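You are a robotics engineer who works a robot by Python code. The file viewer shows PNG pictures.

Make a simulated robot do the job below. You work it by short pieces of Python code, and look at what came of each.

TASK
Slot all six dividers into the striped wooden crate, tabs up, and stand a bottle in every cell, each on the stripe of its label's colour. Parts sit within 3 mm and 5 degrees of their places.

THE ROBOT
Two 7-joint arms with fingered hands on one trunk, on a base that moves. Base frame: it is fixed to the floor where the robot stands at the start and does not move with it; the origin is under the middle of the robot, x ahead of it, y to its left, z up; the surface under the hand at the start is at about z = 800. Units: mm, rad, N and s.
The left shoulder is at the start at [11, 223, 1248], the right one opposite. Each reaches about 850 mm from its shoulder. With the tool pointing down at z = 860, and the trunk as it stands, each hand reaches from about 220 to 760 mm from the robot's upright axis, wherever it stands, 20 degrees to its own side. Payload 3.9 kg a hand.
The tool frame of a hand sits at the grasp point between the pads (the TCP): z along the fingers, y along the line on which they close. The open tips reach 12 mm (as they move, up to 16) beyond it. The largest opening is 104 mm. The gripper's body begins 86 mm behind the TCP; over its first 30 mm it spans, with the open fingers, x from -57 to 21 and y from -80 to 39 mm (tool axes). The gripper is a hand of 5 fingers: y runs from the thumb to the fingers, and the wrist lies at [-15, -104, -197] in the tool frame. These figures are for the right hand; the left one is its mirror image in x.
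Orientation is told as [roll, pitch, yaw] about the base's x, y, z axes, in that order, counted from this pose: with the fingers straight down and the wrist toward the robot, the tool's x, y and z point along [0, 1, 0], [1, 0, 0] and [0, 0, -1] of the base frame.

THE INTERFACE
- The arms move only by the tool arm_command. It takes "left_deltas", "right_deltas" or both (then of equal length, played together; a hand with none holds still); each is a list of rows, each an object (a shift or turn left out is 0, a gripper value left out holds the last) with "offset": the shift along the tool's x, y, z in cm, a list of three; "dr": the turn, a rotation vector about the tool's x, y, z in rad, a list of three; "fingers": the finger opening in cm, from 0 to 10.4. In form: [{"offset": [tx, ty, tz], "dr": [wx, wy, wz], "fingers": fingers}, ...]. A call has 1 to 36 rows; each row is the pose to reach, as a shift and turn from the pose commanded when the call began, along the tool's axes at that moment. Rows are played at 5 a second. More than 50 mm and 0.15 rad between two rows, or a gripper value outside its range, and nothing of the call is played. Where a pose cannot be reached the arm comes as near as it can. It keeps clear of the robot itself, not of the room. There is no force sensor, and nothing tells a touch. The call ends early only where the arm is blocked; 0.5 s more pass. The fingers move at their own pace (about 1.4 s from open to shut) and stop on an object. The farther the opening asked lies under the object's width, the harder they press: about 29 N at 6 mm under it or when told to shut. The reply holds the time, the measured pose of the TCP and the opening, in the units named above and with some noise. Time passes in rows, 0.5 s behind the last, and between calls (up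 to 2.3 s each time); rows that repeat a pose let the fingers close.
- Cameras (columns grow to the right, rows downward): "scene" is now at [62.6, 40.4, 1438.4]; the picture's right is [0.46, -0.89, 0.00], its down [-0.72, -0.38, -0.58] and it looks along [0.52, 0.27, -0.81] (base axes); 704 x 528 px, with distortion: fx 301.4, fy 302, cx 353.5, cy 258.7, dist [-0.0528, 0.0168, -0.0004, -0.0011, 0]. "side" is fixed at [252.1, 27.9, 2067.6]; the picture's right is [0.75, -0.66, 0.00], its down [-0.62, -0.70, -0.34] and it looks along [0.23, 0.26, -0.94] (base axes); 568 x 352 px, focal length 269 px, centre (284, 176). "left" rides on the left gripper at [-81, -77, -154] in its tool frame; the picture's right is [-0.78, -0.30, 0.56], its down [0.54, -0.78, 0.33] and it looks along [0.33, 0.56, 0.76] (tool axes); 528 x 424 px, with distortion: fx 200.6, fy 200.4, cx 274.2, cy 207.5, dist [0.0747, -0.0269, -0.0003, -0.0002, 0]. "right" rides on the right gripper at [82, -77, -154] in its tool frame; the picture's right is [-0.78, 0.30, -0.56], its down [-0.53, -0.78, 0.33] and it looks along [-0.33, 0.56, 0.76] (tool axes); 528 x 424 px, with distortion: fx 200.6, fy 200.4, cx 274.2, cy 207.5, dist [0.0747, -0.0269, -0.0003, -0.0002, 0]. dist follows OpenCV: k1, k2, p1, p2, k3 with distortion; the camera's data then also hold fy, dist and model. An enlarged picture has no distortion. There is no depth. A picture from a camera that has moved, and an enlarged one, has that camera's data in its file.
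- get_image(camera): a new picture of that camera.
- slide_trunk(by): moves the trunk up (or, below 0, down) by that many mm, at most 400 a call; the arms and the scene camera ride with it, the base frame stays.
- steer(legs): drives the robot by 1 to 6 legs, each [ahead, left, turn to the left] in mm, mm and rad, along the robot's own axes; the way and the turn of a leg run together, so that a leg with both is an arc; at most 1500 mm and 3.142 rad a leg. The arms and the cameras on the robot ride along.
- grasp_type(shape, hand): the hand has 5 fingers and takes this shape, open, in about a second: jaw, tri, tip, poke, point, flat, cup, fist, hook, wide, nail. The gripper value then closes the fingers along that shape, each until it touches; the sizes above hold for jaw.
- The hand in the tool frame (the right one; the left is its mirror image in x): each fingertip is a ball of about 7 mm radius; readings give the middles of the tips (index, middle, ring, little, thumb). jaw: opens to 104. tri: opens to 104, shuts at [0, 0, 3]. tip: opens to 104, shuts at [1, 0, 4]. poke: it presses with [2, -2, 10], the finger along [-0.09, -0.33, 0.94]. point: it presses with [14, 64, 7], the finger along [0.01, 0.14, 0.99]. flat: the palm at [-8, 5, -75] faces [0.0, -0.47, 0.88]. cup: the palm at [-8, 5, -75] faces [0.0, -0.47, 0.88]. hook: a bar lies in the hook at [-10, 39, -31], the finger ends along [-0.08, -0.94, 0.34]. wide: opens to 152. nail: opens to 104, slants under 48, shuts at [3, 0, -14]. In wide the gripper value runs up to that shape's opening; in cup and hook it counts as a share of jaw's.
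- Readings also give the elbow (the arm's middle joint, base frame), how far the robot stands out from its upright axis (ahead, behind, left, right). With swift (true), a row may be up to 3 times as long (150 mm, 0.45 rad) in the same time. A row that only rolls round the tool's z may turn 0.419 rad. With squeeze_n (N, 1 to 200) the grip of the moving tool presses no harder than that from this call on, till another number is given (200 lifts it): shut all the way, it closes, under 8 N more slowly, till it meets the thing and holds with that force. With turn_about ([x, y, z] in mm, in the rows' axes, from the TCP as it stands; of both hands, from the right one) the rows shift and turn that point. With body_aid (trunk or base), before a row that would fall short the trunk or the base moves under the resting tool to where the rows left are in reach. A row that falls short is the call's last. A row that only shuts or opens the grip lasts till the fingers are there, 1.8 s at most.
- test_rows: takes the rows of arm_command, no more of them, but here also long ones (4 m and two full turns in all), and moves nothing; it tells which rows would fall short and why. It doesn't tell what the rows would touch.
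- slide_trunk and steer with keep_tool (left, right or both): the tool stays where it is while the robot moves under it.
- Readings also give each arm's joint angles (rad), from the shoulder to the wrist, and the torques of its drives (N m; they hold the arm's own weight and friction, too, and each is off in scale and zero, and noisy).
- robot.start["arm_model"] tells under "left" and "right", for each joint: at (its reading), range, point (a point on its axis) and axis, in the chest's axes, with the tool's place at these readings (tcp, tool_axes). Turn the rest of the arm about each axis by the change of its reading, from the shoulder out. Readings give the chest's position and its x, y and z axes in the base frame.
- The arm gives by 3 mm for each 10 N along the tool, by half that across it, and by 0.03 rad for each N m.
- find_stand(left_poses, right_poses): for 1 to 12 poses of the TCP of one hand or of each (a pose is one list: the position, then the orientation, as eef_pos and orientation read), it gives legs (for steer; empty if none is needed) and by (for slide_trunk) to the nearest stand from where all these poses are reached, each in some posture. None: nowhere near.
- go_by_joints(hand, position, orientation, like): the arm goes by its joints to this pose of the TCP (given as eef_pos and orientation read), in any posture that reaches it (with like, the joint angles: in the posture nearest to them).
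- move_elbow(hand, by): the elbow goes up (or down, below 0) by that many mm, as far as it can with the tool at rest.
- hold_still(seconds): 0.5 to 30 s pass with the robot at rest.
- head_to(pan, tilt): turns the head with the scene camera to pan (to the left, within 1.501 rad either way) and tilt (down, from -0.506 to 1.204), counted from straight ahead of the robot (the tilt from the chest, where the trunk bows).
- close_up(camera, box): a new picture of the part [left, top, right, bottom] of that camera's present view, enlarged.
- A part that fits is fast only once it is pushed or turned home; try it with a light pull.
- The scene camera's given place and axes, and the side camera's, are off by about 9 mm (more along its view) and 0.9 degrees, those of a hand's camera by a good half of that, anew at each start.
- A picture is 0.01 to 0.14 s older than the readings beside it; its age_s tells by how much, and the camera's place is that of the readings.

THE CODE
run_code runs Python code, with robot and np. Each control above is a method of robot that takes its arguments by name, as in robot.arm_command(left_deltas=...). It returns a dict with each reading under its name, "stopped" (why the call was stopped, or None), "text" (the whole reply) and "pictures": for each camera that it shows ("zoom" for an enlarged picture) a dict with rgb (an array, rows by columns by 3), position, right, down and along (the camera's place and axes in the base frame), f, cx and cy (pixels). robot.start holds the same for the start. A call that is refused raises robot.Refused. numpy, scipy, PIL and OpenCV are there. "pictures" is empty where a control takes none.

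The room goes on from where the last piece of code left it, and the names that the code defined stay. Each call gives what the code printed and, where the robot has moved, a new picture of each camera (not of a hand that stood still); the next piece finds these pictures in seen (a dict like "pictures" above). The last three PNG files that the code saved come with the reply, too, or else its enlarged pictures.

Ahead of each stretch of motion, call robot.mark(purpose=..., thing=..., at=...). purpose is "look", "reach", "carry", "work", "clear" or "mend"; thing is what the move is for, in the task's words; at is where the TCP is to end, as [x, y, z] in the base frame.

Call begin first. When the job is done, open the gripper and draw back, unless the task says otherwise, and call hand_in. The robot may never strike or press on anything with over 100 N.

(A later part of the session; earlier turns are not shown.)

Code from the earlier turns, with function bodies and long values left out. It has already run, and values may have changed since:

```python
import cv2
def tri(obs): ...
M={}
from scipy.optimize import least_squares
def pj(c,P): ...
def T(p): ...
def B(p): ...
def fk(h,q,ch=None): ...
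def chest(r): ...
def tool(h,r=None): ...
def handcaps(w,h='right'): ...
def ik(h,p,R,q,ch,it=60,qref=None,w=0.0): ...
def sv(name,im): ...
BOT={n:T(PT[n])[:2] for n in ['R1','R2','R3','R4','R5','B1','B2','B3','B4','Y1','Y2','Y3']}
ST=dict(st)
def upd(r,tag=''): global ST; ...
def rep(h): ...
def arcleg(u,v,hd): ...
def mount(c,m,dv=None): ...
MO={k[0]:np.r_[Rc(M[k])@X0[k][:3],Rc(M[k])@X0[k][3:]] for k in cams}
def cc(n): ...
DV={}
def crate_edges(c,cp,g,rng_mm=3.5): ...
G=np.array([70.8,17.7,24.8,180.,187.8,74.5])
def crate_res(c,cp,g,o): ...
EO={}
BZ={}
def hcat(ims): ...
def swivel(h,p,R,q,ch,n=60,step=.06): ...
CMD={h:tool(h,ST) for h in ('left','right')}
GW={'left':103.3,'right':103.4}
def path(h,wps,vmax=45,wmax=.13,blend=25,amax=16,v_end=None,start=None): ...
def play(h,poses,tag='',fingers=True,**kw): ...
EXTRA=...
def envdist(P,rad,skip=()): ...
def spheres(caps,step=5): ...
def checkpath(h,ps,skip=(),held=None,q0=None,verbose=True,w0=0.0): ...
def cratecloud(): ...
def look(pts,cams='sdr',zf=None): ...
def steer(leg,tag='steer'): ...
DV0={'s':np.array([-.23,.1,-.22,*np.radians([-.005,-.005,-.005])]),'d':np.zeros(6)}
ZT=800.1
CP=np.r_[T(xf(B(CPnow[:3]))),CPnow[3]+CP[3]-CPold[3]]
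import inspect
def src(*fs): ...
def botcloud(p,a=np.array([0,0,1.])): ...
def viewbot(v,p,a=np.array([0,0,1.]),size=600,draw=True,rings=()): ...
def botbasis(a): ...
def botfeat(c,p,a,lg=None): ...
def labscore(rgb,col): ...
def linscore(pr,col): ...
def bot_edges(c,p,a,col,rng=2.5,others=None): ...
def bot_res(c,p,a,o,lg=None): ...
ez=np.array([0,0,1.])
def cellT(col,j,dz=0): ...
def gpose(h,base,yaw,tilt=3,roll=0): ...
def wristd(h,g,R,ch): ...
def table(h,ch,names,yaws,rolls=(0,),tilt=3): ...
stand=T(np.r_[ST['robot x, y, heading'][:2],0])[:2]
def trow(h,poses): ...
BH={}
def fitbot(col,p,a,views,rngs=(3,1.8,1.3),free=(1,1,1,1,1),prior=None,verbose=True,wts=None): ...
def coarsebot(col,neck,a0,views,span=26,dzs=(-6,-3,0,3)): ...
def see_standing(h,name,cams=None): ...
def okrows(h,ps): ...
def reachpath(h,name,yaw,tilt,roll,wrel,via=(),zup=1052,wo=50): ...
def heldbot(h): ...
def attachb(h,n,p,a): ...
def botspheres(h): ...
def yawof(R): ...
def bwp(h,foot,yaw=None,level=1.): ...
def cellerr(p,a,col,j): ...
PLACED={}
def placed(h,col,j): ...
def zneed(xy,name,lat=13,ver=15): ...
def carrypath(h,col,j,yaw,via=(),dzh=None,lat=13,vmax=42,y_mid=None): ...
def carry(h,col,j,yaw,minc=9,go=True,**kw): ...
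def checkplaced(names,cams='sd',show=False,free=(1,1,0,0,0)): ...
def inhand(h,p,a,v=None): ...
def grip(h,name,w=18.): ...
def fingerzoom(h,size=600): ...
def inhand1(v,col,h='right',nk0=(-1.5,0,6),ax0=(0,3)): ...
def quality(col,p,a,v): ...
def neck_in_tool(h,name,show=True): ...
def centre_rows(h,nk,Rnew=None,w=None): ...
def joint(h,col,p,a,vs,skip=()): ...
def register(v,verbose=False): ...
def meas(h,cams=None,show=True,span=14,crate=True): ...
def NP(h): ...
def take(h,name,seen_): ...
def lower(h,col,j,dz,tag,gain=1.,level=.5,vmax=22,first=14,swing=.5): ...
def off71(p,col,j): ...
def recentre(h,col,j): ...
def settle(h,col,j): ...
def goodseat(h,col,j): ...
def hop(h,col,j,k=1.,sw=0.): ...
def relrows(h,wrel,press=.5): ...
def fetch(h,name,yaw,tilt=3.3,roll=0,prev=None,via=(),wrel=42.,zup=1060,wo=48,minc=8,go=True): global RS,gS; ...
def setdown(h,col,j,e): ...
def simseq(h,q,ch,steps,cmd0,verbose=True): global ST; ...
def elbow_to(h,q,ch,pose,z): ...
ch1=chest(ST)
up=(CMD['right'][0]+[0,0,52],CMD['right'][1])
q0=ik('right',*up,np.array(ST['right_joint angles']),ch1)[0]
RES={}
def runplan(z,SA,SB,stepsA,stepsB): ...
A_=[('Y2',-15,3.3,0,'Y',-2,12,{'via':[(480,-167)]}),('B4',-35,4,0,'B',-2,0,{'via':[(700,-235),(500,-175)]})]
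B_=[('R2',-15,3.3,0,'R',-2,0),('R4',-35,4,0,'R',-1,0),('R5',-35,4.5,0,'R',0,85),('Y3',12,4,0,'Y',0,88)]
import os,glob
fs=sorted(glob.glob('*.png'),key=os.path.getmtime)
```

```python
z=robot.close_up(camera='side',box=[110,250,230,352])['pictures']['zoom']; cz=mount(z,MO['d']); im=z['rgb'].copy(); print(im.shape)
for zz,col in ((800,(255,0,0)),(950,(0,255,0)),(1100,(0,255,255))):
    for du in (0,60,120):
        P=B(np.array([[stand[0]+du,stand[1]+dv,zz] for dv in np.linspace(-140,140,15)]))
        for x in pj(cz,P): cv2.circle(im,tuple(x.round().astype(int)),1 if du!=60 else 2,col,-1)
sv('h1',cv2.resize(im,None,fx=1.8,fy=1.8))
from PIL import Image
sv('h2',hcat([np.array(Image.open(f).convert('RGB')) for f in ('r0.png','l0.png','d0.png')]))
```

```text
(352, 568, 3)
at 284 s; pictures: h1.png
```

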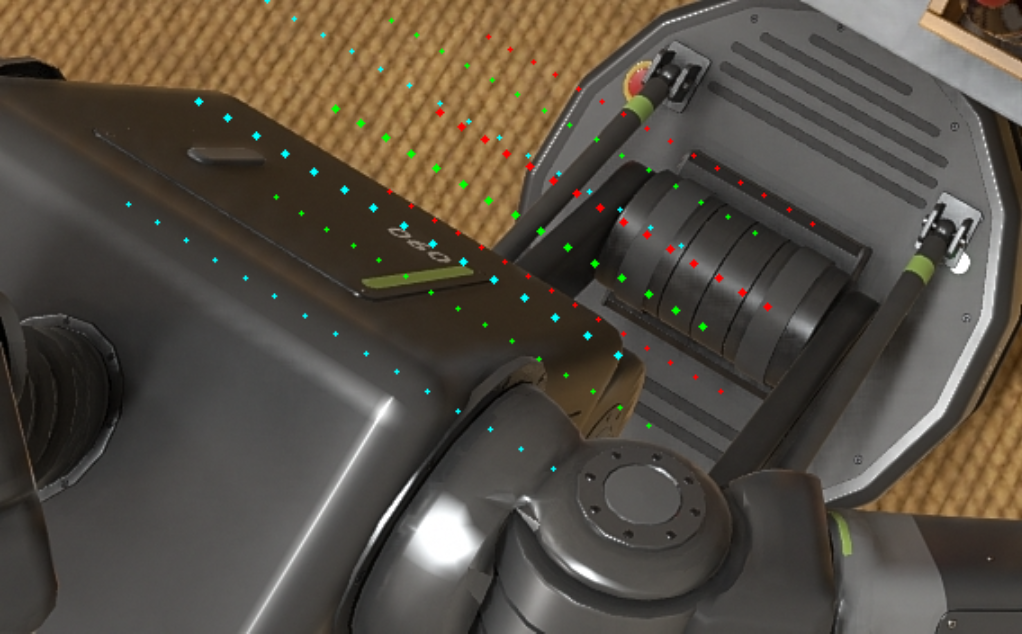

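```python
def runplan(z,S,steps,h='right'):
    q,cmd,bot,bz=RES[z]; keep=(dict(BOT),dict(BZ))
    try:
        BOT.update(bot); BZ.update(bz); ch=ch1
        cmd=(cmd[0]+[0,0,52],cmd[1]); q=ik('right',*cmd,q,ch)[0]; d=B(np.r_[np.array(S)-stand,0]); ch=(ch[0]+d,ch[1]); cmd=(cmd[0]+d,cmd[1])
        print('== stand',S,'hand',T(cmd[0]).round(),'elbow',T(fk('right',q,ch)[2][3]).round())
        q,cmd,bot,bz=simseq('right',q,ch,steps[0],cmd); BOT.update(bot); BZ.update(bz)
        if len(steps)>1: simseq('left',np.array(ST['left_joint angles']),ch,steps[1],(CMD['left'][0]+d,CMD['left'][1]))
    finally:
        BOT.clear(); BOT.update(keep[0]); BZ.clear(); BZ.update(keep[1])
q=elbow_to('right',q0,ch1,up,1165); RES[1165]=simseq('right',q,ch1,[('B1',25,3.3,0,'B',1,0,{'via':[(418,190)]})],up)
Rr=[('R2',-5,3.3,0,'R',0,88),('R4',-35,3.3,0,'R',-1,88),('R5',-33,4.5,0,'R',-2,0),('Y2',-15,3.3,0,'Y',-2,0,{'via':[(480,-167)]}),('B4',-35,4.5,0,'B',-2,0,{'via':[(700,-235),(500,-175)]})]
Ll=[('Y3',0,3.3,0,'Y',0,-90),('Y4',35,3.3,0,'Y',1,-90),('Y5',35,3.3,0,'Y',2,-90),('B5',-30,3.3,0,'B',2,-90)]
for z in (1165,1200): runplan(z,(152,338),[Rr,Ll] if z==1200 else [Rr])
```

```text
B1 B 1 wd 348 ik 0 0 0 elb [ 219  -18 1068] [  99 -173 1109] q [0.7, 1.0, -0.6, 2.1, 0.7, -1.4, 0.8] 
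    reach [('B2', 26.8, 'm3'), ('R3', 29.9, 'arm')] carry [('held-B2', 14.9, ''), ('R3', 29.8, 'arm')] set [('B2', 8.9, 'l3'), ('B3', 76.9, 'l2')] 12 [(0, 855), (91, 898), (135, 913), (266, 957), (278, 957)] hover 935
== stand (152, 338) hand [ 614.   67. 1059.] elbow [ 312. -151. 1125.]
R2 R 0 wd 443 ik 0 0 0 elb [ 324 -136 1109] [   3 -168 1295] q [1.3, 2.2, -1.6, 2.3, 2.2, -1.2, -1.6] 
    reach [('Y1', 35.9, 'arm'), ('B3', 60.2, 'arm')] carry [('held-R3', 14.9, ''), ('held-B2', 20.2, '')] set [('R3', 10.0, 'm2'), ('Y1', 54.4, 't2')] 19 [(0, 855), (215, 1039), (354, 1039), (426, 956)] hover 934
R4 R -1 wd 555 ik 0 0 0 elb [ 457  -15 1174] [  -7 -166 1238] q [1.6, 2.2, -1.8, 2.1, 2.2, -1.5, -1.7] 
    reach [('R3', 14.7, 'm2'), ('B2', 20.5, 't3')] carry [('held-Y1', 14.9, ''), ('held-R2', 16.0, '')] set [('Y1', 7.7, 'l3'), ('R2', 10.9, 'm2')] 27 [(0, 855), (347, 1039), (570, 1039)] hover 936
R5 R -2 wd 605 ik 0 0 89 elb [ 488  156 1212] [-100  -81 1245] q [1.6, 2.6, -1.8, 2.3, 1.8, -0.8, -0.5] 
    reach [('R2', 15.3, 'm2'), ('wallB', 18.0, 'm1')] carry [('held-R4', 14.5, ''), ('held-rack', 15.5, '')] set [('R4', 41.6, 'i2'), ('Y1', 51.1, 'i2')] 25 [(0, 855), (451, 1039), (706, 1039), (718, 953)] hover 931
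Y2 Y -2 wd 513 ik 51 0 0 elb [ 321 -155 1145] [ -38 -134 1323] q [1.2, 2.3, -1.7, 2.3, 1.7, -0.5, -0.2] 
    reach [('B3', 41.4, 't3'), ('Y1', 46.3, 't3')] carry [('held-Y1', 14.9, ''), ('held-R5', 15.5, '')] set [('R5', 11.2, 't2'), ('Y1', 41.4, 'i2')] 15 [(0, 855), (257, 924), (374, 956), (386, 956)] hover 934
B4 B -2 wd 608 ik 0 0 0 elb [ 389 -117 1186] [  16 -175 1298] q [1.2, 2.1, -1.6, 2.2, 1.5, -0.5, 0.1] 
    reach [('R5', 15.4, 't2'), ('wallR', 21.3, 'l2')] carry [('held-Y2', 14.5, ''), ('held-B3', 15.2, '')] set [('Y2', 10.6, 't2'), ('B3', 42.2, 'i2')] 15 [(0, 855), (90, 879), (299, 935), (365, 953), (377, 953)] hover 931
== stand (152, 338) hand [ 614.   67. 1059.] elbow [ 308. -171. 1175.]
R2 R 0 wd 443 ik 0 0 0 elb [ 325 -156 1154] [  -4 -167 1272] q [1.4, 2.2, -1.7, 2.3, 2.2, -1.3, -1.6] 
    reach [('Y2', 63.0, 'l3'), ('Y1', 83.7, 'arm')] carry [('held-R3', 14.9, ''), ('held-B2', 20.2, '')] set [('R3', 10.0, 'm2'), ('Y1', 54.4, 't2')] 19 [(0, 855), (215, 1039), (354, 1039), (426, 956)] hover 934
R4 R -1 wd 555 ik 0 0 0 elb [ 459  -19 1192] [  -9 -163 1214] q [1.7, 2.2, -1.8, 2.1, 2.1, -1.6, -1.7] 
    reach [('R3', 14.7, 'm2'), ('B2', 20.5, 't3')] carry [('held-Y1', 14.9, ''), ('held-R2', 16.0, '')] set [('Y1', 7.7, 'l3'), ('R2', 10.9, 'm2')] 27 [(0, 855), (347, 1039), (570, 1039)] hover 936
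R5 R -2 wd 605 ik 0 0 96 elb [ 488  157 1222] [ -99  -81 1225] q [1.6, 2.6, -1.8, 2.3, 1.7, -0.8, -0.5] 
    reach [('R2', 15.3, 'm2'), ('wallB', 18.0, 'm1')] carry [('held-R4', 14.5, ''), ('held-rack', 15.5, '')] set [('R4', 41.6, 'i2'), ('Y1', 51.1, 'i2')] 25 [(0, 855), (451, 1039), (706, 1039), (718, 953)] hover 931
Y2 Y -2 wd 513 ik 52 0 0 elb [ 320 -163 1165] [ -47 -132 1299] q [1.3, 2.4, -1.7, 2.3, 1.7, -0.5, -0.2] 
    reach [('B3', 41.4, 't3'), ('Y1', 46.3, 't3')] carry [('held-Y1', 14.9, ''), ('held-R5', 15.5, '')] set [('R5', 11.2, 't2'), ('Y1', 41.4, 'i2')] 15 [(0, 855), (257, 924), (374, 956), (386, 956)] hover 934
B4 B -2 wd 608 ik 0 0 0 elb [ 388 -120 1197] [   8 -174 1274] q [1.4, 2.1, -1.7, 2.2, 1.5, -0.6, 0.1] 
    reach [('R5', 15.4, 't2'), ('wallR', 21.3, 'l2')] carry [('held-Y2', 14.5, ''), ('held-B3', 15.2, '')] set [('Y2', 10.6, 't2'), ('B3', 42.2, 'i2')] 15 [(0, 855), (90, 879), (299, 935), (365, 953), (377, 953)] hover 931
Y3 Y 0 wd 537 ik 0 76 86 elb [ 451  617 1102] [ 451  414 1189] q [1.4, -0.4, -1.6, 1.4, 1.1, -0.9, 0.4] 
    reach [('wallB', 30.4, 'm1'), ('B5', 61.5, 't3')] carry [('held-B2', 14.6, ''), ('held-R2', 14.8, '')] set [('B2', 10.2, 'l3'), ('Y1', 10.9, 'm2')] 23 [(0, 855), (469, 1039), (632, 1039), (640, 954)] hover 932
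Y4 Y 1 wd 565 ik 85 0 0 elb [ 460  699 1221] [ 470  447 1216] q [1.5, -0.3, -1.7, 1.7, 1.1, -0.9, 0.6] 
    reach [('Y1', 15.5, 'm2'), ('wallB', 17.7, 'm1')] carry [('held-R3', 14.9, ''), ('held-Y3', 16.3, '')] set [('Y3', 9.9, 'm2'), ('B1', 10.1, 'l3')] 27 [(0, 855), (35, 945), (171, 1029), (663, 1039), (731, 1039), (743, 959)] hover 937
Y5 Y 2 wd 584 ik 0 0 0 elb [ 428  754 1221] [ 487  510 1222] q [1.5, -0.1, -1.7, 2.0, 1.1, -0.9, 0.6] 
    reach [('Y3', 14.3, 'm2'), ('wallB', 19.7, 'm1')] carry [('held-Y4', 14.5, ''), ('held-R1', 15.6, '')] set [('Y4', 10.1, 'm2'), ('B1', 31.1, 'l2')] 26 [(0, 855), (39, 944), (794, 953), (806, 953)] hover 931
B5 B 2 wd 417 ik 0 0 0 elb [ 418  766 1225] [ 490  532 1225] q [1.5, -0.0, -1.7, 1.8, 1.3, -0.8, 0.3] 
    reach [('Y4', 14.4, 'm2'), ('B1', 34.6, 'l3')] carry [('held-Y5', 14.5, ''), ('held-B1', 14.5, '')] set [('B1', 10.1, 'm2'), ('Y5', 41.4, 'i2')] 15 [(0, 855), (391, 953), (403, 953)] hover 931
at 284 s; pictures: none, as the robot has not moved
```

```python
h='right'; rel=relrows(h,41.); g0=T(rel[-1][0])
robot.mark(purpose='clear',thing='blue-label bottle',at=B(np.r_[g0[:2],1062]).round().tolist())
play(h,rel,'release'); BH.pop(h,None)
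play(h,path(h,[(np.r_[g0[:2],1062],CMD[h][1],44)],vmax=30),'up')
robot.mark(purpose='reach',thing='blue-label bottle',at=B(gpose(h,[*BOT['B1'],ZT],25)[0]).round().tolist())
r=upd(robot.move_elbow(hand=h,by=80),'elbow'); print(r['text'].split('\n')[0][:200]); rep(h); print('off',T(tool(h,ST)[0]-CMD[h][0]))
s_=fetch(h,'B1',25,go=False)
```

```text
["right joints allow a turn about the tool's z of: [2.269, -3.491]"]
release 1 rows; off [ 0.1 -1.  -0.6] [-0.12, 0.16, -0.17]
right T [ 416.7  -21.6 1007.1] yaw/x/y -0.17 -0.51 -3.21 w 41.4 elb [  56. -177. 1090.] q [0.4, 1.01, -0.27, 2.06, 0.79, -1.37, 0.56] t 285.9
["right joints allow a turn about the tool's z of: [2.269, -3.491]"]
up 3 rows; off [ 1.3 -0.3  0.1] [-0.12, 0.16, -0.17]
right T [ 417.9  -20.9 1062.1] yaw/x/y -0.17 -0.51 -3.21 w 43.2 elb [  76. -181. 1108.] q [0.56, 1.02, -0.26, 2.07, 0.88, -1.51, 0.55] t 287.6
clock: 288.9
right T [ 418.  -21. 1062.] yaw/x/y -0.17 -0.51 -3.21 w 43.2 elb [  67. -209. 1187.] q [0.89, 1.26, -0.75, 2.07, 1.01, -1.27, 0.73] t 288.9
off [ 1.4 -0.4  0. ]
12 rows; ik err 0.0 limit margins [1.88, 0.82, 1.4, 0.28, 1.88, 0.36, 2.05] end elbow [ 230.  -28. 1089.] [('B1', 7.0, 'i3', [370.0, 317.0, 1012.0]), ('B2', 29.2, 'm3', [414.0, -5.0, 1062.0]), ('R3', 42.9, 'arm', [371.0, 317.0, 998.0]), ('B3', 58.5, 'r3', [414.0, -5.0, 1062.0])]
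not moved True 2.0067330311648262e-07 29.2 7.0
at 289 s; pictures: scene, right, side
```

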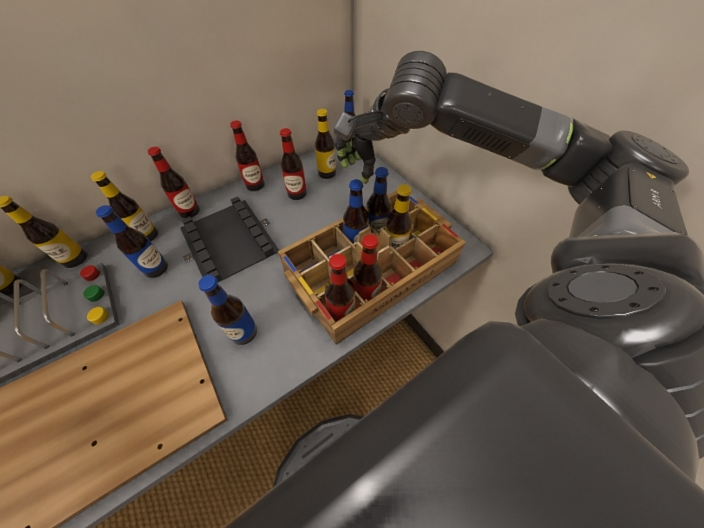

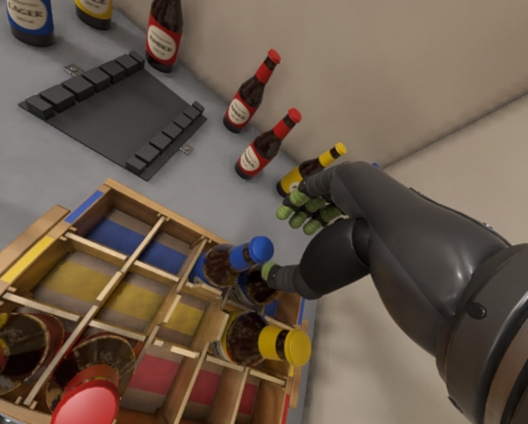

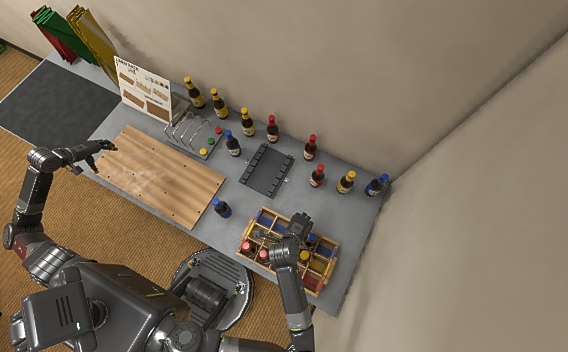

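```python
checkplaced(['B2','B3','Y1','R1','R3'],'sdr')
s_=fetch('right','B1',25)
if s_:
    if take('right','B1',s_):
        e=carry('right','B',1,0,via=[(418,190)]); print(setdown('right','B',1,e))
```

```text
crate [350.1 -25. ] 0.37 moved [ 0.  -0.1] [(92, np.float64(0.15)), (94, np.float64(0.21))]
   B2 ('B', 0) off [-1.1  0.5  0.3] tilt 0.0 [('s145', 60, 0.08), ('d145', 0, 0), ('r145', 48, 0.05)]
   B3 ('B', -1) off [0.5 0.6 0.3] tilt 0.0 [('s145', 44, 0.05), ('d145', 24, 0.66), ('r145', 8, 0.05)]
   Y1 ('Y', -1) off [-1.2 -1.   0.3] tilt 0.0 [('s145', 60, 0.14), ('d145', 28, 0.6), ('r145', 63, 0.1)]
   R1 ('R', 2) off [-1.1  0.9  0.3] tilt 0.0 [('s145', 58, 0.04), ('d145', 25, 0.78), ('r145', 2, 0.6)]
   R3 ('R', 1) off [ 2.  -0.4  0.3] tilt 0.0 [('s145', 54, 0.04), ('d145', 15, 0.24), ('r145', 25, 0.43)]
12 rows; ik err 0.0 limit margins [1.88, 0.82, 1.4, 0.28, 1.88, 0.36, 2.05] end elbow [ 230.  -28. 1089.] [('B1', 7.0, 'i3', [370.0, 317.0, 1012.0]), ('B2', 29.4, 'm3', [414.0, -5.0, 1062.0]), ('R3', 42.9, 'arm', [371.0, 317.0, 998.0]), ('B3', 58.6, 'r3', [414.0, -5.0, 1062.0])]
["right joints allow a turn about the tool's z of: [1.92, -3.84]"]
toB1 12 rows; off [ 0.3 -1.   0.2] [-0.15, -0.22, -0.12]
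right T [370.8 316.3 997.7] yaw/x/y 24.88 -0.23 -3.44 w 47.1 elb [ 229.  -32. 1087.] q [1.0, 0.45, -1.15, 2.11, 0.58, -1.54, 0.94] t 292.3
  neck in tool [-0.2  1.5  0.6] foot [373.9 316.8 800.2] tilt [-0.02, 0.02] [('r146', 65, 0.04)] q 52
["right joints allow a turn about the tool's z of: [1.92, -3.84]"]
close 1 rows; off [ 0.3 -1.3  0.2] [-0.15, -0.22, -0.12]
right T [370.8 316.1 997.7] yaw/x/y 24.88 -0.23 -3.44 w 18.8 elb [ 227.  -29. 1090.] q [1.0, 0.45, -1.15, 2.11, 0.58, -1.54, 0.94] t 293.6
  neck in tool [-0.6  3.1  0.3] foot [373.9 317.1 800.5] tilt [0.46, -0.0] [('r147', 65, 0.05)] q 49
   18.8 [[5.7, 18.1, 3.6], [-12.2, 16.9, 2.0], [-27.8, 11.5, 0.9], [-43.0, 13.9, -11.7], [0.3, -15.9, 2.5]]
foot heights [(0, 854), (91, 899), (135, 913), (267, 956), (279, 956)] hover 934
13 rows; ik err 0.0 limit margins [1.79, 0.82, 1.42, 0.37, 1.82, 0.29, 2.06] end elbow [ 142. -175. 1172.] [('held-B2', 14.8, '', [419.0, 47.0, 1133.0]), ('held-crate', 32.1, '', [410.0, 204.0, 1113.0]), ('held-A', 42.5, '', [419.0, 47.0, 1133.0]), ('held-S1', 42.6, '', [419.0, 47.0, 1133.0])]
4 rows; ik err 0.0 limit margins [1.88, 1.4, 1.78, 0.38, 1.86, 0.37, 2.12] end elbow [ 115. -183. 1148.] [('B2', 7.5, 'l3', [419.0, 47.0, 1008.0]), ('B3', 76.3, 'l2', [419.0, 47.0, 1008.0]), ('R3', 78.2, 't2', [419.0, 47.0, 1008.0]), ('S1', 93.0, 't3', [419.0, 47.0, 1008.0])]
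["right joints allow a turn about the tool's z of: [2.269, -3.491]"]
carryB1 13 rows; off [ 0.2 -0.   0.8] [-0.17, 0.21, -0.27]
right T [ 419.6   47.  1133.4] yaw/x/y -0.27 -0.17 -3.09 w 17.7 elb [ 139. -175. 1177.] q [1.08, 1.0, -0.68, 2.1, 1.0, -1.64, 0.81] t 297.4
[[5.7, 18.1, 3.6], [-11.4, 16.8, 4.1], [-28.8, 10.4, 0.1], [-43.0, 13.9, -11.7], [0.3, -15.9, 2.5]]
  q 45 edges [62, 68] marks [108, 92] others 6 med [0.06, 0.04] sd [0.08, 0.09, 0.17] dv [-0.1 -0.6 -0.7] joint-hand [-0.1 -0.  -0.1]
  by hand camera: neck [-0.8  2.6  1.8] axis [-0.29, 3.25] w 17.7 [[5.7, 18.1, 3.6], [-11.4, 16.8, 4.1], [-28.8, 10.4, 0.1], [-43.0, 13.9, -11.7], [0.3, -15.9, 2.5]]
  foot - cell [  0.2   1.2 124.2] tilt [0.26, -0.13]
["right joints allow a turn about the tool's z of: [2.094, -3.665]"]
enter 6 rows; off [-1.1 -0.4 -0.2] [-0.13, 0.3, -0.27]
right T [ 417.5   45.9 1060.2] yaw/x/y -0.27 -0.17 -3.09 w 17.7 elb [ 112. -184. 1156.] q [0.89, 1.06, -0.74, 2.14, 0.87, -1.46, 0.85] t 299.1
  q 46 edges [60, 62] marks [94, 91] others 4 med [0.04, 0.05] sd [0.08, 0.1, 0.17] dv [ 0.1  0.5 -0.5] joint-hand [-0.1 -0.2  0.3]
  by hand camera: neck [-0.6  2.3  1.6] axis [-0.67, 2.95] w 17.7 [[5.7, 18.1, 3.6], [-11.4, 16.8, 4.1], [-28.8, 10.4, 0.1], [-43.0, 13.9, -11.7], [0.3, -15.9, 2.5]]
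  foot - cell [-1.5  1.3 51.1] tilt [0.01, -0.52]
["right joints allow a turn about the tool's z of: [2.094, -3.665]"]
set 5 rows; off [ 0.  -0.8  0. ] [-0.27, 0.01, -0.12]
right T [ 419.9   45.5 1008.5] yaw/x/y -0.12 -0.51 -3.38 w 17.7 elb [  97. -184. 1139.] q [0.78, 1.06, -0.78, 2.12, 0.75, -1.34, 0.88] t 300.6
  q 36 edges [42, 39] marks [89, 91] others 4 med [0.05, 0.03] sd [0.15, 0.19, 0.23] dv [-1.2  0.8 -0.4] joint-hand [-0.2 -0.1 -0.1]
  by hand camera: neck [-0.6  2.4  1.6] axis [-0.17, 3.39] w 17.7 [[5.7, 18.1, 3.6], [-11.4, 16.8, 4.1], [-28.8, 10.4, 0.1], [-43.0, 13.9, -11.7], [0.3, -15.9, 2.5]]
  foot - cell [ 0.5 -2.5  0.4] tilt [0.09, 0.27]
  off the middle 2.6 NOT ok
["right joints allow a turn about the tool's z of: [2.094, -3.665]"]
hop 6 rows; off [-1.6 -1.8  1.3] [-0.16, 0.01, -0.11]
right T [ 417.9   46.8 1009.5] yaw/x/y -0.11 -0.40 -3.38 w 17.7 elb [ 102. -185. 1136.] q [0.78, 1.06, -0.78, 2.13, 0.74, -1.35, 0.88] t 302.4
  q 36 edges [43, 40] marks [89, 92] others 4 med [0.05, 0.05] sd [0.15, 0.19, 0.23] dv [ 0.1  1.5 -0.9] joint-hand [-0.1 -0.1 -0. ]
  by hand camera: neck [-0.3  2.1  1.6] axis [-0.1, 2.7] w 17.7 [[6.5, 16.9, 3.9], [-10.9, 15.9, 3.9], [-28.8, 10.4, 0.1], [-43.0, 13.9, -11.7], [1.4, -16.6, 3.1]]
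  foot - cell [ 1.3 -0.4  0.7] tilt [-0.62, 0.34]
  off the middle 1.7 ok
done
at 302 s; pictures: scene, right, side, h1.png
```

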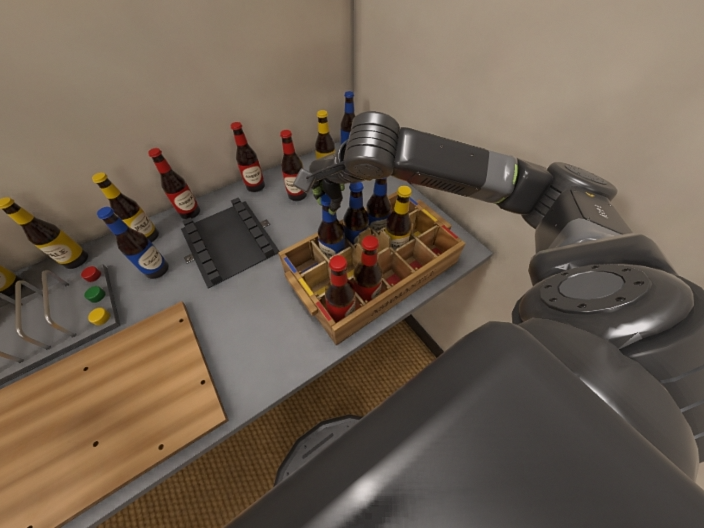

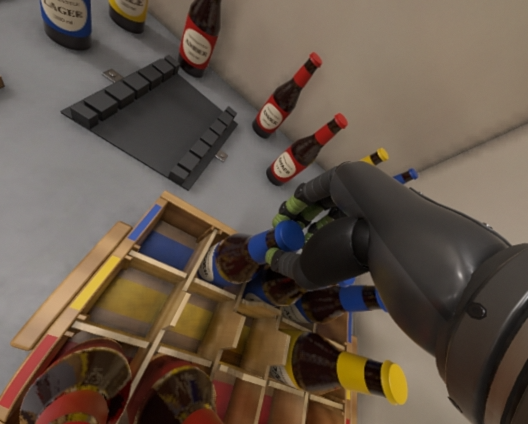

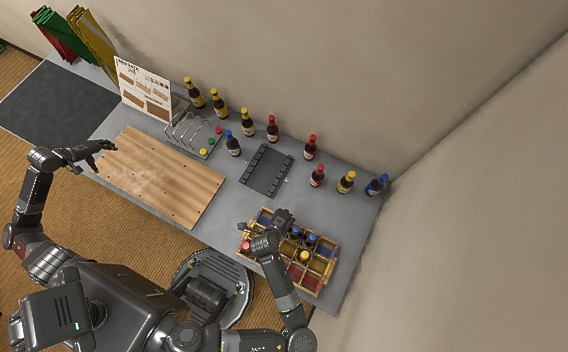

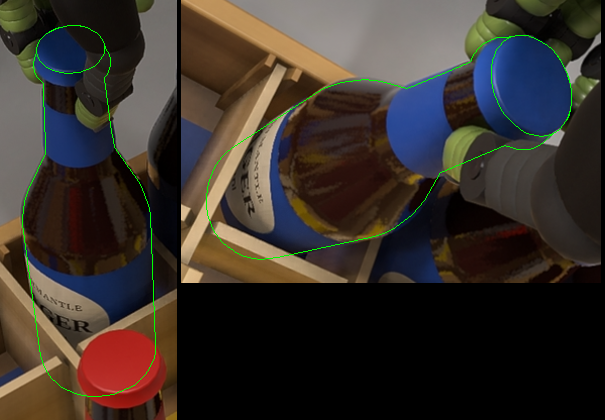

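```python
cl=mount(robot.close_up(camera='left',box=[100,40,320,216])['pictures']['zoom'],MO['l']); cd=mount(robot.close_up(camera='side',box=[95,45,205,135])['pictures']['zoom'],MO['d'])
sv('h1',hcat([cl['rgb'],cd['rgb']])); print(cl['rgb'].shape,cd['rgb'].shape); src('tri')
```

```text
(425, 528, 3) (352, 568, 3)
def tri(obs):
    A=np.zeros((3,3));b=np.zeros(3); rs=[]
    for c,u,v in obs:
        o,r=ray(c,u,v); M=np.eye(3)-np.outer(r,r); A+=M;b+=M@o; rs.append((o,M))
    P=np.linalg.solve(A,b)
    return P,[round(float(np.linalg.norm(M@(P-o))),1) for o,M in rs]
at 302 s; pictures: h1.png
```

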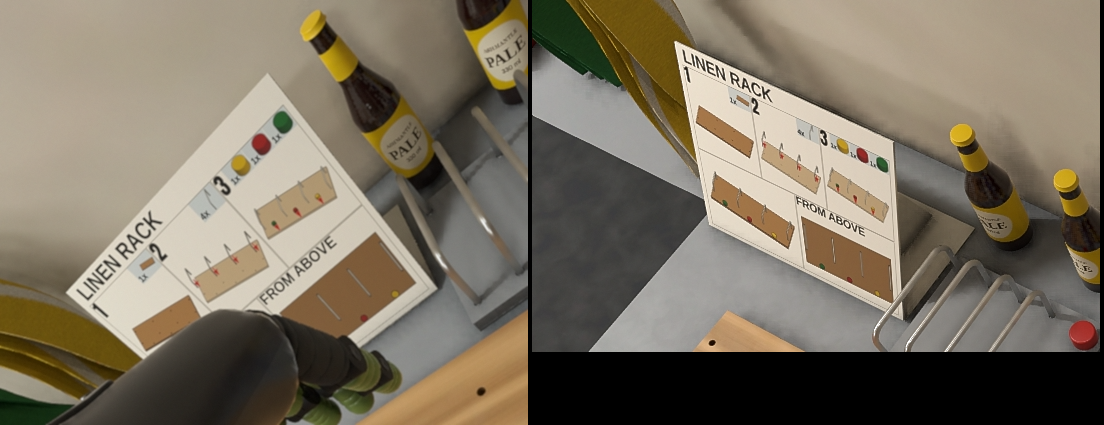

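```python
for nm,(a_,b_) in {'top right':((267,72),(892-532,141)),'top left':((66,292),(675-532,40)),'foot right':((438,290),(903-532,319)),'hook far':((402,178),(946-532,248))}.items():
    P,r=tri([(cl,*a_),(cd,*b_)]); print(nm,T(P),r)
```

```text
top right [ 772.   818.5 1031.4] [0.5, 0.5]
top left [ 777.8 1158.4 1030.1] [0.5, 0.5]
foot right [643.4 821.2 803.2] [1.4, 1.4]
hook far [736.8 782.1 878.2] [0.1, 0.1]
at 302 s; pictures: none, as the robot has not moved
```

```python
zs=np.linspace(803,1031,9)
for i in range(8): EXTRA['sign%d'%i]=([643+(zs[i]-803)*.565,817,800],[790 if i<7 else 778,1160,zs[i+1]])
EXTRA['wire2']=([550,610,800],[755,800,900])
S=np.array([152.,338.]); d=B(np.r_[S-stand,0]); chS=(ch1[0]+d,ch1[1])
table('left',chS,['Y5','Y4'],(-80,-60,-45,-30,-15,0,15,25,35,45,55),(0,10,-10),tilt=3.3)
table('left',chS,['Y5'],(-80,-60,-45,-30,-15,0,15,25,35,45,55),(0,),tilt=7)
table('right',chS,['Y3','R5','B4'],(-55,-45,-35,-25,0,15,25,35),(0,),tilt=3.3)
```

```text
Y5 
   roll 0: -80:736/3wallB  -60:696/0wallB  -45:666/1wallB  -30:637/5wallB  -15:612/4wallB  0:594/5wallB  15:583/9wallB  25:582/14wallB  35:584/19  45:591/25  55:601/18  
   roll 10: -80:703/10wallB  -60:662/5wallB  -45:634/5wallB  -30:609/8wallB  -15:591/6wallB  0:582/5wallB  15:582/8wallB  25:588/11wallB  35:597/15  45:610/20  55:626/-1wallB  
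   roll -10: -80:769/-18wallB  -60:731/-5wallB  -45:699/-2wallB  -30:666/2wallB  -15:635/3wallB  0:608/5wallB  15:588/11wallB  25:579/16  35:574/23  45:574/20  55:579/13sign7  
Y4 
   roll 0: -80:684/1wallB  -60:643/-1wallB  -45:614/0wallB  -30:588/3wallB  -15:568/2wallB  0:557/3wallB  15:554/7wallB  25:558/12wallB  35:565/17  45:577/23  55:591/19  
   roll 10: -80:650/8wallB  -60:610/3wallB  -45:585/3wallB  -30:566/6wallB  -15:555/4wallB  0:554/3wallB  15:562/6wallB  25:572/9wallB  35:586/13wallB  45:602/18  55:621/-3wallB  
   roll -10: -80:718/-20wallB  -60:677/-7wallB  -45:644/-4wallB  -30:612/0wallB  -15:584/1wallB  0:563/3wallB  15:549/9wallB  25:546/14wallB  35:547/21  45:553/25  55:564/28  
Y5 
   roll 0: -80:740/4wallB  -60:697/1wallB  -45:663/3wallB  -30:631/7wallB  -15:604/7wallB  0:583/8wallB  15:572/12wallB  25:571/16  35:574/21  45:582/25  55:593/18  
Y3 
   roll 0: -55:691/48  -45:671/49  -35:652/43  -25:635/38  0:604/30  15:597/29  25:597/30  35:601/28  
R5 
   roll 0: -55:646/23  -45:627/24  -35:610/18  -25:595/13wallB  0:574/5wallB  15:573/4wallB  25:578/5wallB  35:587/3wallB  
B4 
   roll 0: -55:618/23  -45:613/21  -35:612/20  -25:615/21  0:641/12wallR  15:665/-17wallR  25:684/-35wallR  35:704/-51wallR
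at 302 s; pictures: none, as the robot has not moved
```

```python
h='right'; rel=relrows(h,41.); g0=T(rel[-1][0]); S=np.array([156.,337.]); d=B(np.r_[S-stand,0])
# both arms along the step
for hh in ('left','right'):
    q=np.array(ST[hh+'_joint angles']); pz=(B(np.r_[g0[:2],1068]),rel[-1][1]) if hh=='right' else CMD[hh]; q=ik(hh,*pz,q,ch1)[0]; Pj=fk(hh,q,ch1)[2]
    P,r,ix=spheres(handcaps(48 if hh=='right' else GW[hh],hh)); P2,r2,_=spheres([(Pj[1],Pj[3],55),(Pj[3],Pj[5],46)]); P=np.vstack([pz[0]+P@pz[1].T,P2]); r=np.r_[r,r2]
    best={}
    for f in np.linspace(0,1.08,14):
        for k,v in envdist(P+d*f,r).items(): best[k]=min(best.get(k,1e9),round(v[0],1))
    print(hh,sorted(best.items(),key=lambda kv:kv[1])[:3]); assert min(best.values())>18
robot.mark(purpose='clear',thing='blue-label bottle',at=B(np.r_[g0[:2],1068]).round().tolist())
play(h,rel,'release'); BH.pop(h,None)
play(h,path(h,[(np.r_[g0[:2],1068],CMD[h][1],46)],vmax=30),'up')
robot.mark(purpose='reach',thing='red-label bottle',at=B(gpose(h,[*BOT['R2'],ZT],-5)[0]).round().tolist())
r=steer(arcleg(S[0],S[1],0)); print(r['text'].split('\n')[0][:200],ST['trunk travel left (down, up)'])
```

```text
left [('wire2', 142.3), ('sign5', 148.7), ('sign4', 151.3)]
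right [('B1', 30.7), ('B2', 53.6), ('R2', 62.3)]
["right joints allow a turn about the tool's z of: [2.094, -3.665]"]
release 2 rows; off [-0.8 -1.   0.6] [-0.1, 0.06, -0.09]
right T [ 420.5   46.6 1008.1] yaw/x/y -0.09 -0.06 -2.81 w 41.7 elb [ 100. -181. 1134.] q [0.78, 1.06, -0.78, 2.11, 0.76, -1.35, 0.87] t 304.7
["right joints allow a turn about the tool's z of: [2.094, -3.665]"]
up 4 rows; off [-1.2 -2.3 -0.7] [-0.1, 0.06, -0.09]
right T [ 420.    45.2 1067.3] yaw/x/y -0.09 -0.06 -2.81 w 45.7 elb [ 115. -179. 1152.] q [0.9, 1.05, -0.72, 2.12, 0.88, -1.48, 0.83] t 305.9
stand [155.8 338.4] 0.43
right T [ 618.1   66.3 1068.7] yaw/x/y 0.14 -0.06 -2.75 w 45.7 elb [ 314. -163. 1152.] q [0.9, 1.05, -0.72, 2.12, 0.88, -1.48, 0.83] t 308.0
left T [ 509.9  827.8 1050.1] yaw/x/y 0.20 -0.06 0.11 w 103.7 elb [ 139.  851. 1100.] q [-0.27, 1.06, 0.69, 2.02, 1.17, -1.45, 0.1] t 308.0
clock: 308.0 [-364.0, 27.0]
at 308 s; pictures: scene, right, left, side
```

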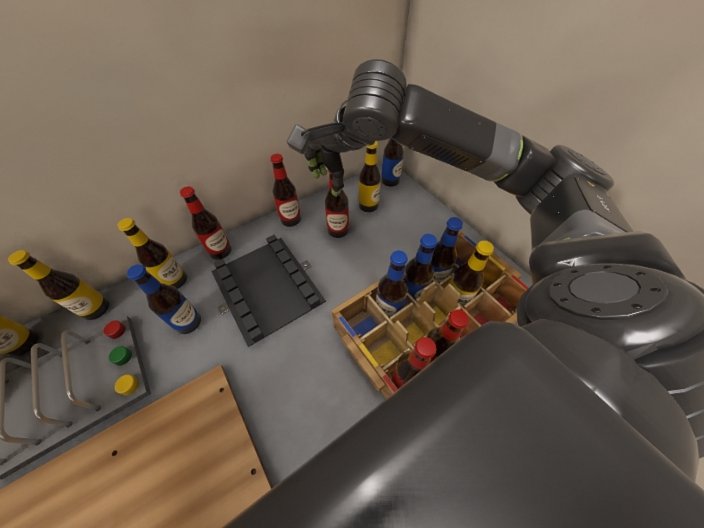

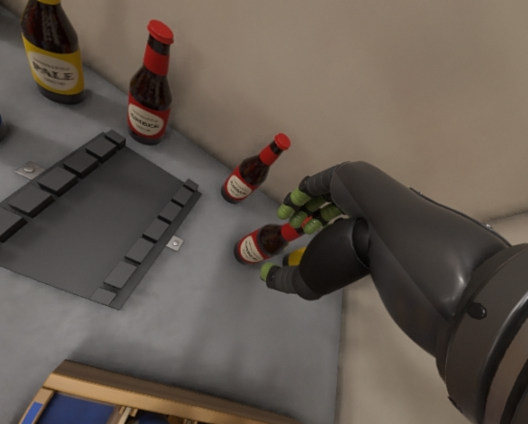

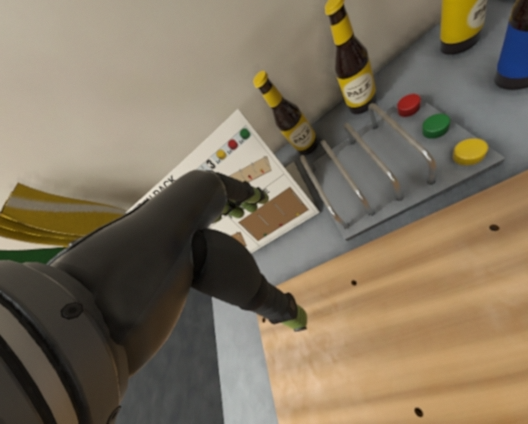

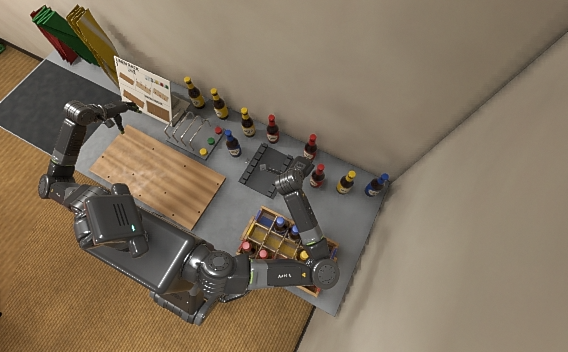

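```python
def regfull(v,names,sig=(4,.006),rngs=(5,2.5,1.4),crate=True):
    DV[v]=np.zeros(6); sp=np.r_[[sig[0]]*3,[sig[1]]*3]
    for rg in rngs:
        c=cc(v); ON=[(k,B([*BOT[k],BZ.get(k,ZT)])) for k in names]; ON=[(k,q,bot_edges(c,q,ez,k[0],rg)) for k,q in ON]; ON=[x for x in ON if len(x[2])>=18]; oc=crate_edges(c,CP,G,rg) if crate else np.zeros((0,5))
        def res(x):
            c=mount(M[v],MO[v[0]],x); r=np.concatenate([bot_res(c,q,ez,o)/.4 for k,q,o in ON]+[crate_res(c,CP,G,oc)/.5]); return np.r_[np.sign(r)*np.sqrt(np.log1p(r*r)),x/sp]
        DV[v]=least_squares(res,DV[v],x_scale=sp).x
    print(v,DV[v][:3],np.degrees(DV[v][3:]).round(2).tolist(),'marks',len(oc),[(k,len(o),float(np.median(np.abs(bot_res(cc(v),q,ez,o))).round(2))) for k,q,o in ON])
stand=T(np.r_[ST['robot x, y, heading'][:2],0])[:2]
allp=np.vstack([cratecloud()]+[botcloud(B([*BOT[k],BZ.get(k,ZT)])) for k in BOT]); vs=look(allp,'srl')
for v in vs: regfull(v,list(BOT))
DV0['s']=DV[vs[0]].copy()
for k in ('Y3','Y4','Y5','B4','B5','R5'):
    q=B([*BOT[k],ZT]); p,a=fitbot(k[0],q,ez,vs,free=(1,1,0,0,0),verbose=False); print(k,T(p-q),fitbot.info)
def register(v,verbose=False):
    d0=DV0[v[0]].copy() if v[0]=='s' else np.zeros(6); DV[v]=d0.copy()
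    for rg in (4,2):
        o=crate_edges(cc(v),CP,G,rg)
        if len(o)<25: return
        sp=np.r_[[.7]*3,[.0015]*3]*(.3 if v[0]=='d' else .6 if v[0]=='s' else 1)
        def res(x):
            r=crate_res(mount(M[v],MO[v[0]],x),CP,G,o)/.5; return np.r_[np.sign(r)*np.sqrt(np.log1p(r*r)),(x-d0)/sp]
        DV[v]=least_squares(res,DV[v],x_scale=sp).x
    EO[v]=o
checkplaced(list(PLACED));
```

```text
s152 [-0.9  0.4 -0.6] [-0.0, 0.02, -0.0] marks 84 [('R1', 46, 0.17), ('R2', 62, 0.03), ('R3', 35, 0.08), ('R4', 89, 0.05), ('R5', 87, 0.04), ('B1', 50, 0.16), ('B2', 53, 0.04), ('B3', 48, 0.07), ('B4', 42, 0.07), ('Y1', 61, 0.1), ('Y2', 74, 0.06), ('Y3', 78, 0.08), ('Y4', 85, 0.09), ('Y5', 25, 0.09), ('B5', 86, 0.04)]
r152 [-1.2  0.4 -0.6] [-0.07, 0.04, -0.12] marks 16 [('R2', 60, 0.04), ('R4', 85, 0.07), ('R5', 88, 0.06), ('Y3', 53, 0.06)]
l152 [ 0.3  0.7 -1. ] [-0.02, -0.03, -0.06] marks 0 [('Y3', 35, 0.03), ('Y4', 86, 0.06), ('Y5', 87, 0.1), ('B5', 28, 0.02)]
Y3 [-0.  0.  0.] [('s152', 78, 0.08), ('r152', 53, 0.06), ('l152', 35, 0.03)]
Y4 [-0.1  0.   0. ] [('s152', 85, 0.08), ('r152', 0, 0), ('l152', 86, 0.07)]
Y5 [0.1 0.1 0. ] [('s152', 25, 0.04), ('r152', 0, 0), ('l152', 87, 0.09)]
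B4 [-0.1  0.1  0. ] [('s152', 43, 0.03), ('r152', 0, 0), ('l152', 0, 0)]
B5 [ 0. -0.  0.] [('s152', 86, 0.03), ('r152', 13, 0.23), ('l152', 28, 0.02)]
R5 [ 0. -0.  0.] [('s152', 87, 0.04), ('r152', 88, 0.05), ('l152', 0, 0)]
crate [350.  -24.9] 0.37 moved [-0. -0.] [(83, np.float64(0.15)), (64, np.float64(0.17))]
   R3 ('R', 1) off [ 2.1 -0.3  0.3] tilt 0.0 [('s153', 35, 0.03), ('d153', 17, 0.33)]
   R1 ('R', 2) off [-0.9  0.9  0.3] tilt 0.0 [('s153', 44, 0.1), ('d153', 26, 0.83)]
   Y1 ('Y', -1) off [-1.1 -0.8  0.3] tilt 0.0 [('s153', 63, 0.1), ('d153', 17, 0.4)]
   B3 ('B', -1) off [0.6 0.7 0.3] tilt 0.0 [('s153', 48, 0.03), ('d153', 0, 0)]
   B2 ('B', 0) off [-1.1  0.5  0.3] tilt 0.0 [('s153', 53, 0.04), ('d153', 14, 0.15)]
   B1 ('B', 1) off [ 1.  -0.4  0.3] tilt 0.0 [('s153', 52, 0.03), ('d153', 30, 0.44)]
at 308 s; pictures: 3288_zoom.png, 3289_zoom.png, 3290_zoom.png
```

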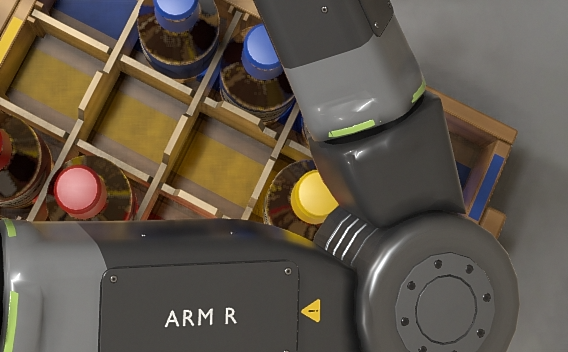

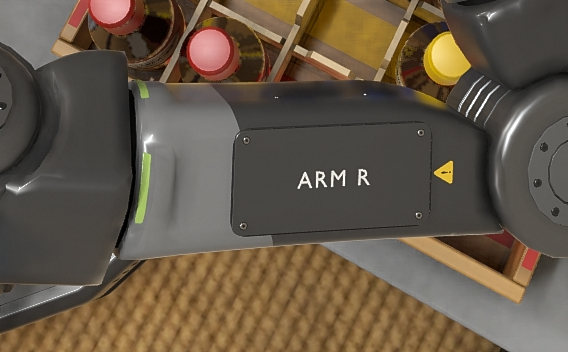

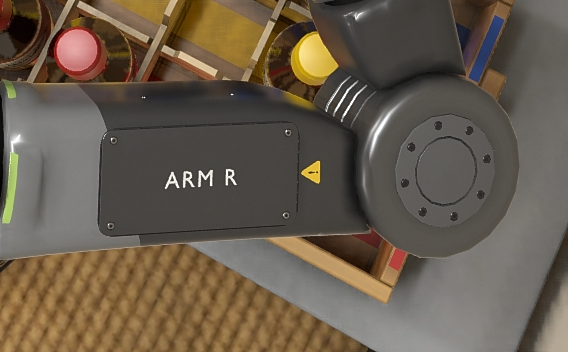

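```python
s=inspect.getsource(joint).replace("pr.append(d/sp[v])","pr.append((d-(DV0['s'] if v[0]=='s' else 0))/sp[v])").replace("bot_res(c,q,ez,o)/1.2","bot_res(c,q,ez,o)/.8").replace("[:6]","[:8]").replace("len(o)>=20]","len(o)>=22 and np.median(np.abs(bot_res(cc(vh),q,ez,o)))<1.6]"); exec(s)
s=inspect.getsource(meas).replace("if any(v[0]=='d' for v in vs): track_crate(vs,rngs=(4,2),verbose=False)","pass").replace("cams or 'sd'+h[0]","cams or 's'+h[0]"); exec(s)
zneed.__defaults__=(13,21)
def setdown(h,col,j,e):
    if e is None: return 'not carried'
    if np.abs(e[:2]).max()>9 or meas.q<26 or meas.nk[2]>11: return 'hover'
    sw=.2 if meas.nk[2]>7 else .6
    lower(h,col,j,52,'enter',gain=.85,swing=sw,level=.4); p,a=meas(h); e=cellerr(p,a,col,j); setdown.e=e
    if not(np.abs(e[:2]).max()<6.2 and abs(e[2]-52)<3.8 and meas.q>20): return 'enter'
    lower(h,col,j,-.8,'set',gain=.7,swing=sw,level=.3); p,a=meas(h); e=cellerr(p,a,col,j); setdown.e=e
    if goodseat(h,col,j): return 'done'
    return 'done' if meas.q>16 and e[2]<3 and hop(h,col,j,.85) else 'set'
Rr=[('R2',-3,3.3,0,'R',-2,50,{'via':[(490,-160),(400,-167)]}),('R4',-35,3.3,0,'R',-1,88),('R5',-35,4,0,'R',0,88),('Y3',15,3.3,0,'Y',0,88),('Y2',-10,3.3,0,'Y',-2,0,{'via':[(480,-167)]}),('B4',-35,4,0,'B',-2,0,{'via':[(700,-235),(500,-175)]})]
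_=simseq('right',np.array(ST['right_joint angles']),chest(ST),Rr,CMD['right'])
```

```text
R2 R -2 wd 441 ik 0 0 0 elb [ 323 -150 1131] [ -42 -135 1288] q [1.4, 2.3, -1.7, 1.9, 2.3, -1.2, -1.6] 
    reach [('Y1', 61.1, 'arm'), ('Y2', 63.9, 'l3')] carry [('wallR', 16.8, 'wrist'), ('held-B3', 17.9, '')] set [('wallR', 16.8, 'wrist'), ('Y1', 35.9, 'm2')] 17 [(0, 855), (265, 923), (309, 935), (356, 940), (464, 952), (476, 953)] hover 931
R4 R -1 wd 551 ik 0 0 0 elb [ 454   -1 1136] [   0 -166 1272] q [1.4, 2.2, -1.7, 2.1, 2.2, -1.4, -1.8] 
    reach [('wallR', 16.8, 'wrist'), ('B3', 20.4, 't3')] carry [('held-Y1', 14.8, ''), ('held-R2', 15.9, '')] set [('Y1', 8.1, 'l3'), ('R2', 11.3, 't2')] 27 [(0, 855), (351, 1045), (566, 1045), (570, 1037)] hover 935
R5 R 0 wd 605 ik 0 0 0 elb [ 489  159 1198] [ -10 -161 1245] q [1.6, 2.2, -1.8, 2.3, 2.2, -1.4, -1.6] 
    reach [('R2', 16.0, 't2'), ('wallB', 18.9, 'm1')] carry [('held-R3', 14.0, ''), ('held-R4', 15.3, '')] set [('R3', 10.2, 'm2'), ('R4', 10.7, 't2')] 24 [(0, 855), (409, 1045), (544, 1045), (636, 956)] hover 934
Y3 Y 0 wd 593 ik 0 0 0 elb [ 492  160 1216] [  67 -198 1249] q [1.5, 2.0, -1.7, 2.2, 2.2, -1.3, -1.5] 
    reach [('R3', 14.9, 'm2'), ('R4', 15.2, 't2')] carry [('held-B2', 14.9, ''), ('held-R5', 15.9, '')] set [('B2', 7.6, 'l3'), ('Y1', 11.7, 't2')] 23 [(0, 855), (469, 1045), (632, 1045), (640, 957)] hover 935
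Y2 Y -2 wd 513 ik 0 0 0 elb [ 321 -176 1233] [ -59 -109 1170] q [1.9, 2.5, -1.8, 2.3, 1.5, -1.0, -0.2] 
    reach [('Y1', 16.3, 't2'), ('B2', 19.8, 'l3')] carry [('held-Y1', 14.8, ''), ('held-R2', 15.5, '')] set [('R2', 11.2, 't2'), ('Y1', 41.1, 'i2')] 15 [(0, 855), (257, 924), (374, 956), (386, 956)] hover 934
B4 B -2 wd 606 ik 0 0 0 elb [ 393 -125 1241] [   5 -152 1149] q [2.1, 2.3, -2.0, 2.2, 1.3, -1.0, -0.0] 
    reach [('R2', 15.4, 't2'), ('wallR', 21.1, 'l2')] carry [('held-Y2', 14.5, ''), ('held-B3', 15.2, '')] set [('Y2', 10.8, 't2'), ('B3', 42.1, 'i2')] 15 [(0, 855), (90, 879), (299, 935), (365, 953), (377, 953)] hover 931
at 308 s; pictures: none, as the robot has not moved
```

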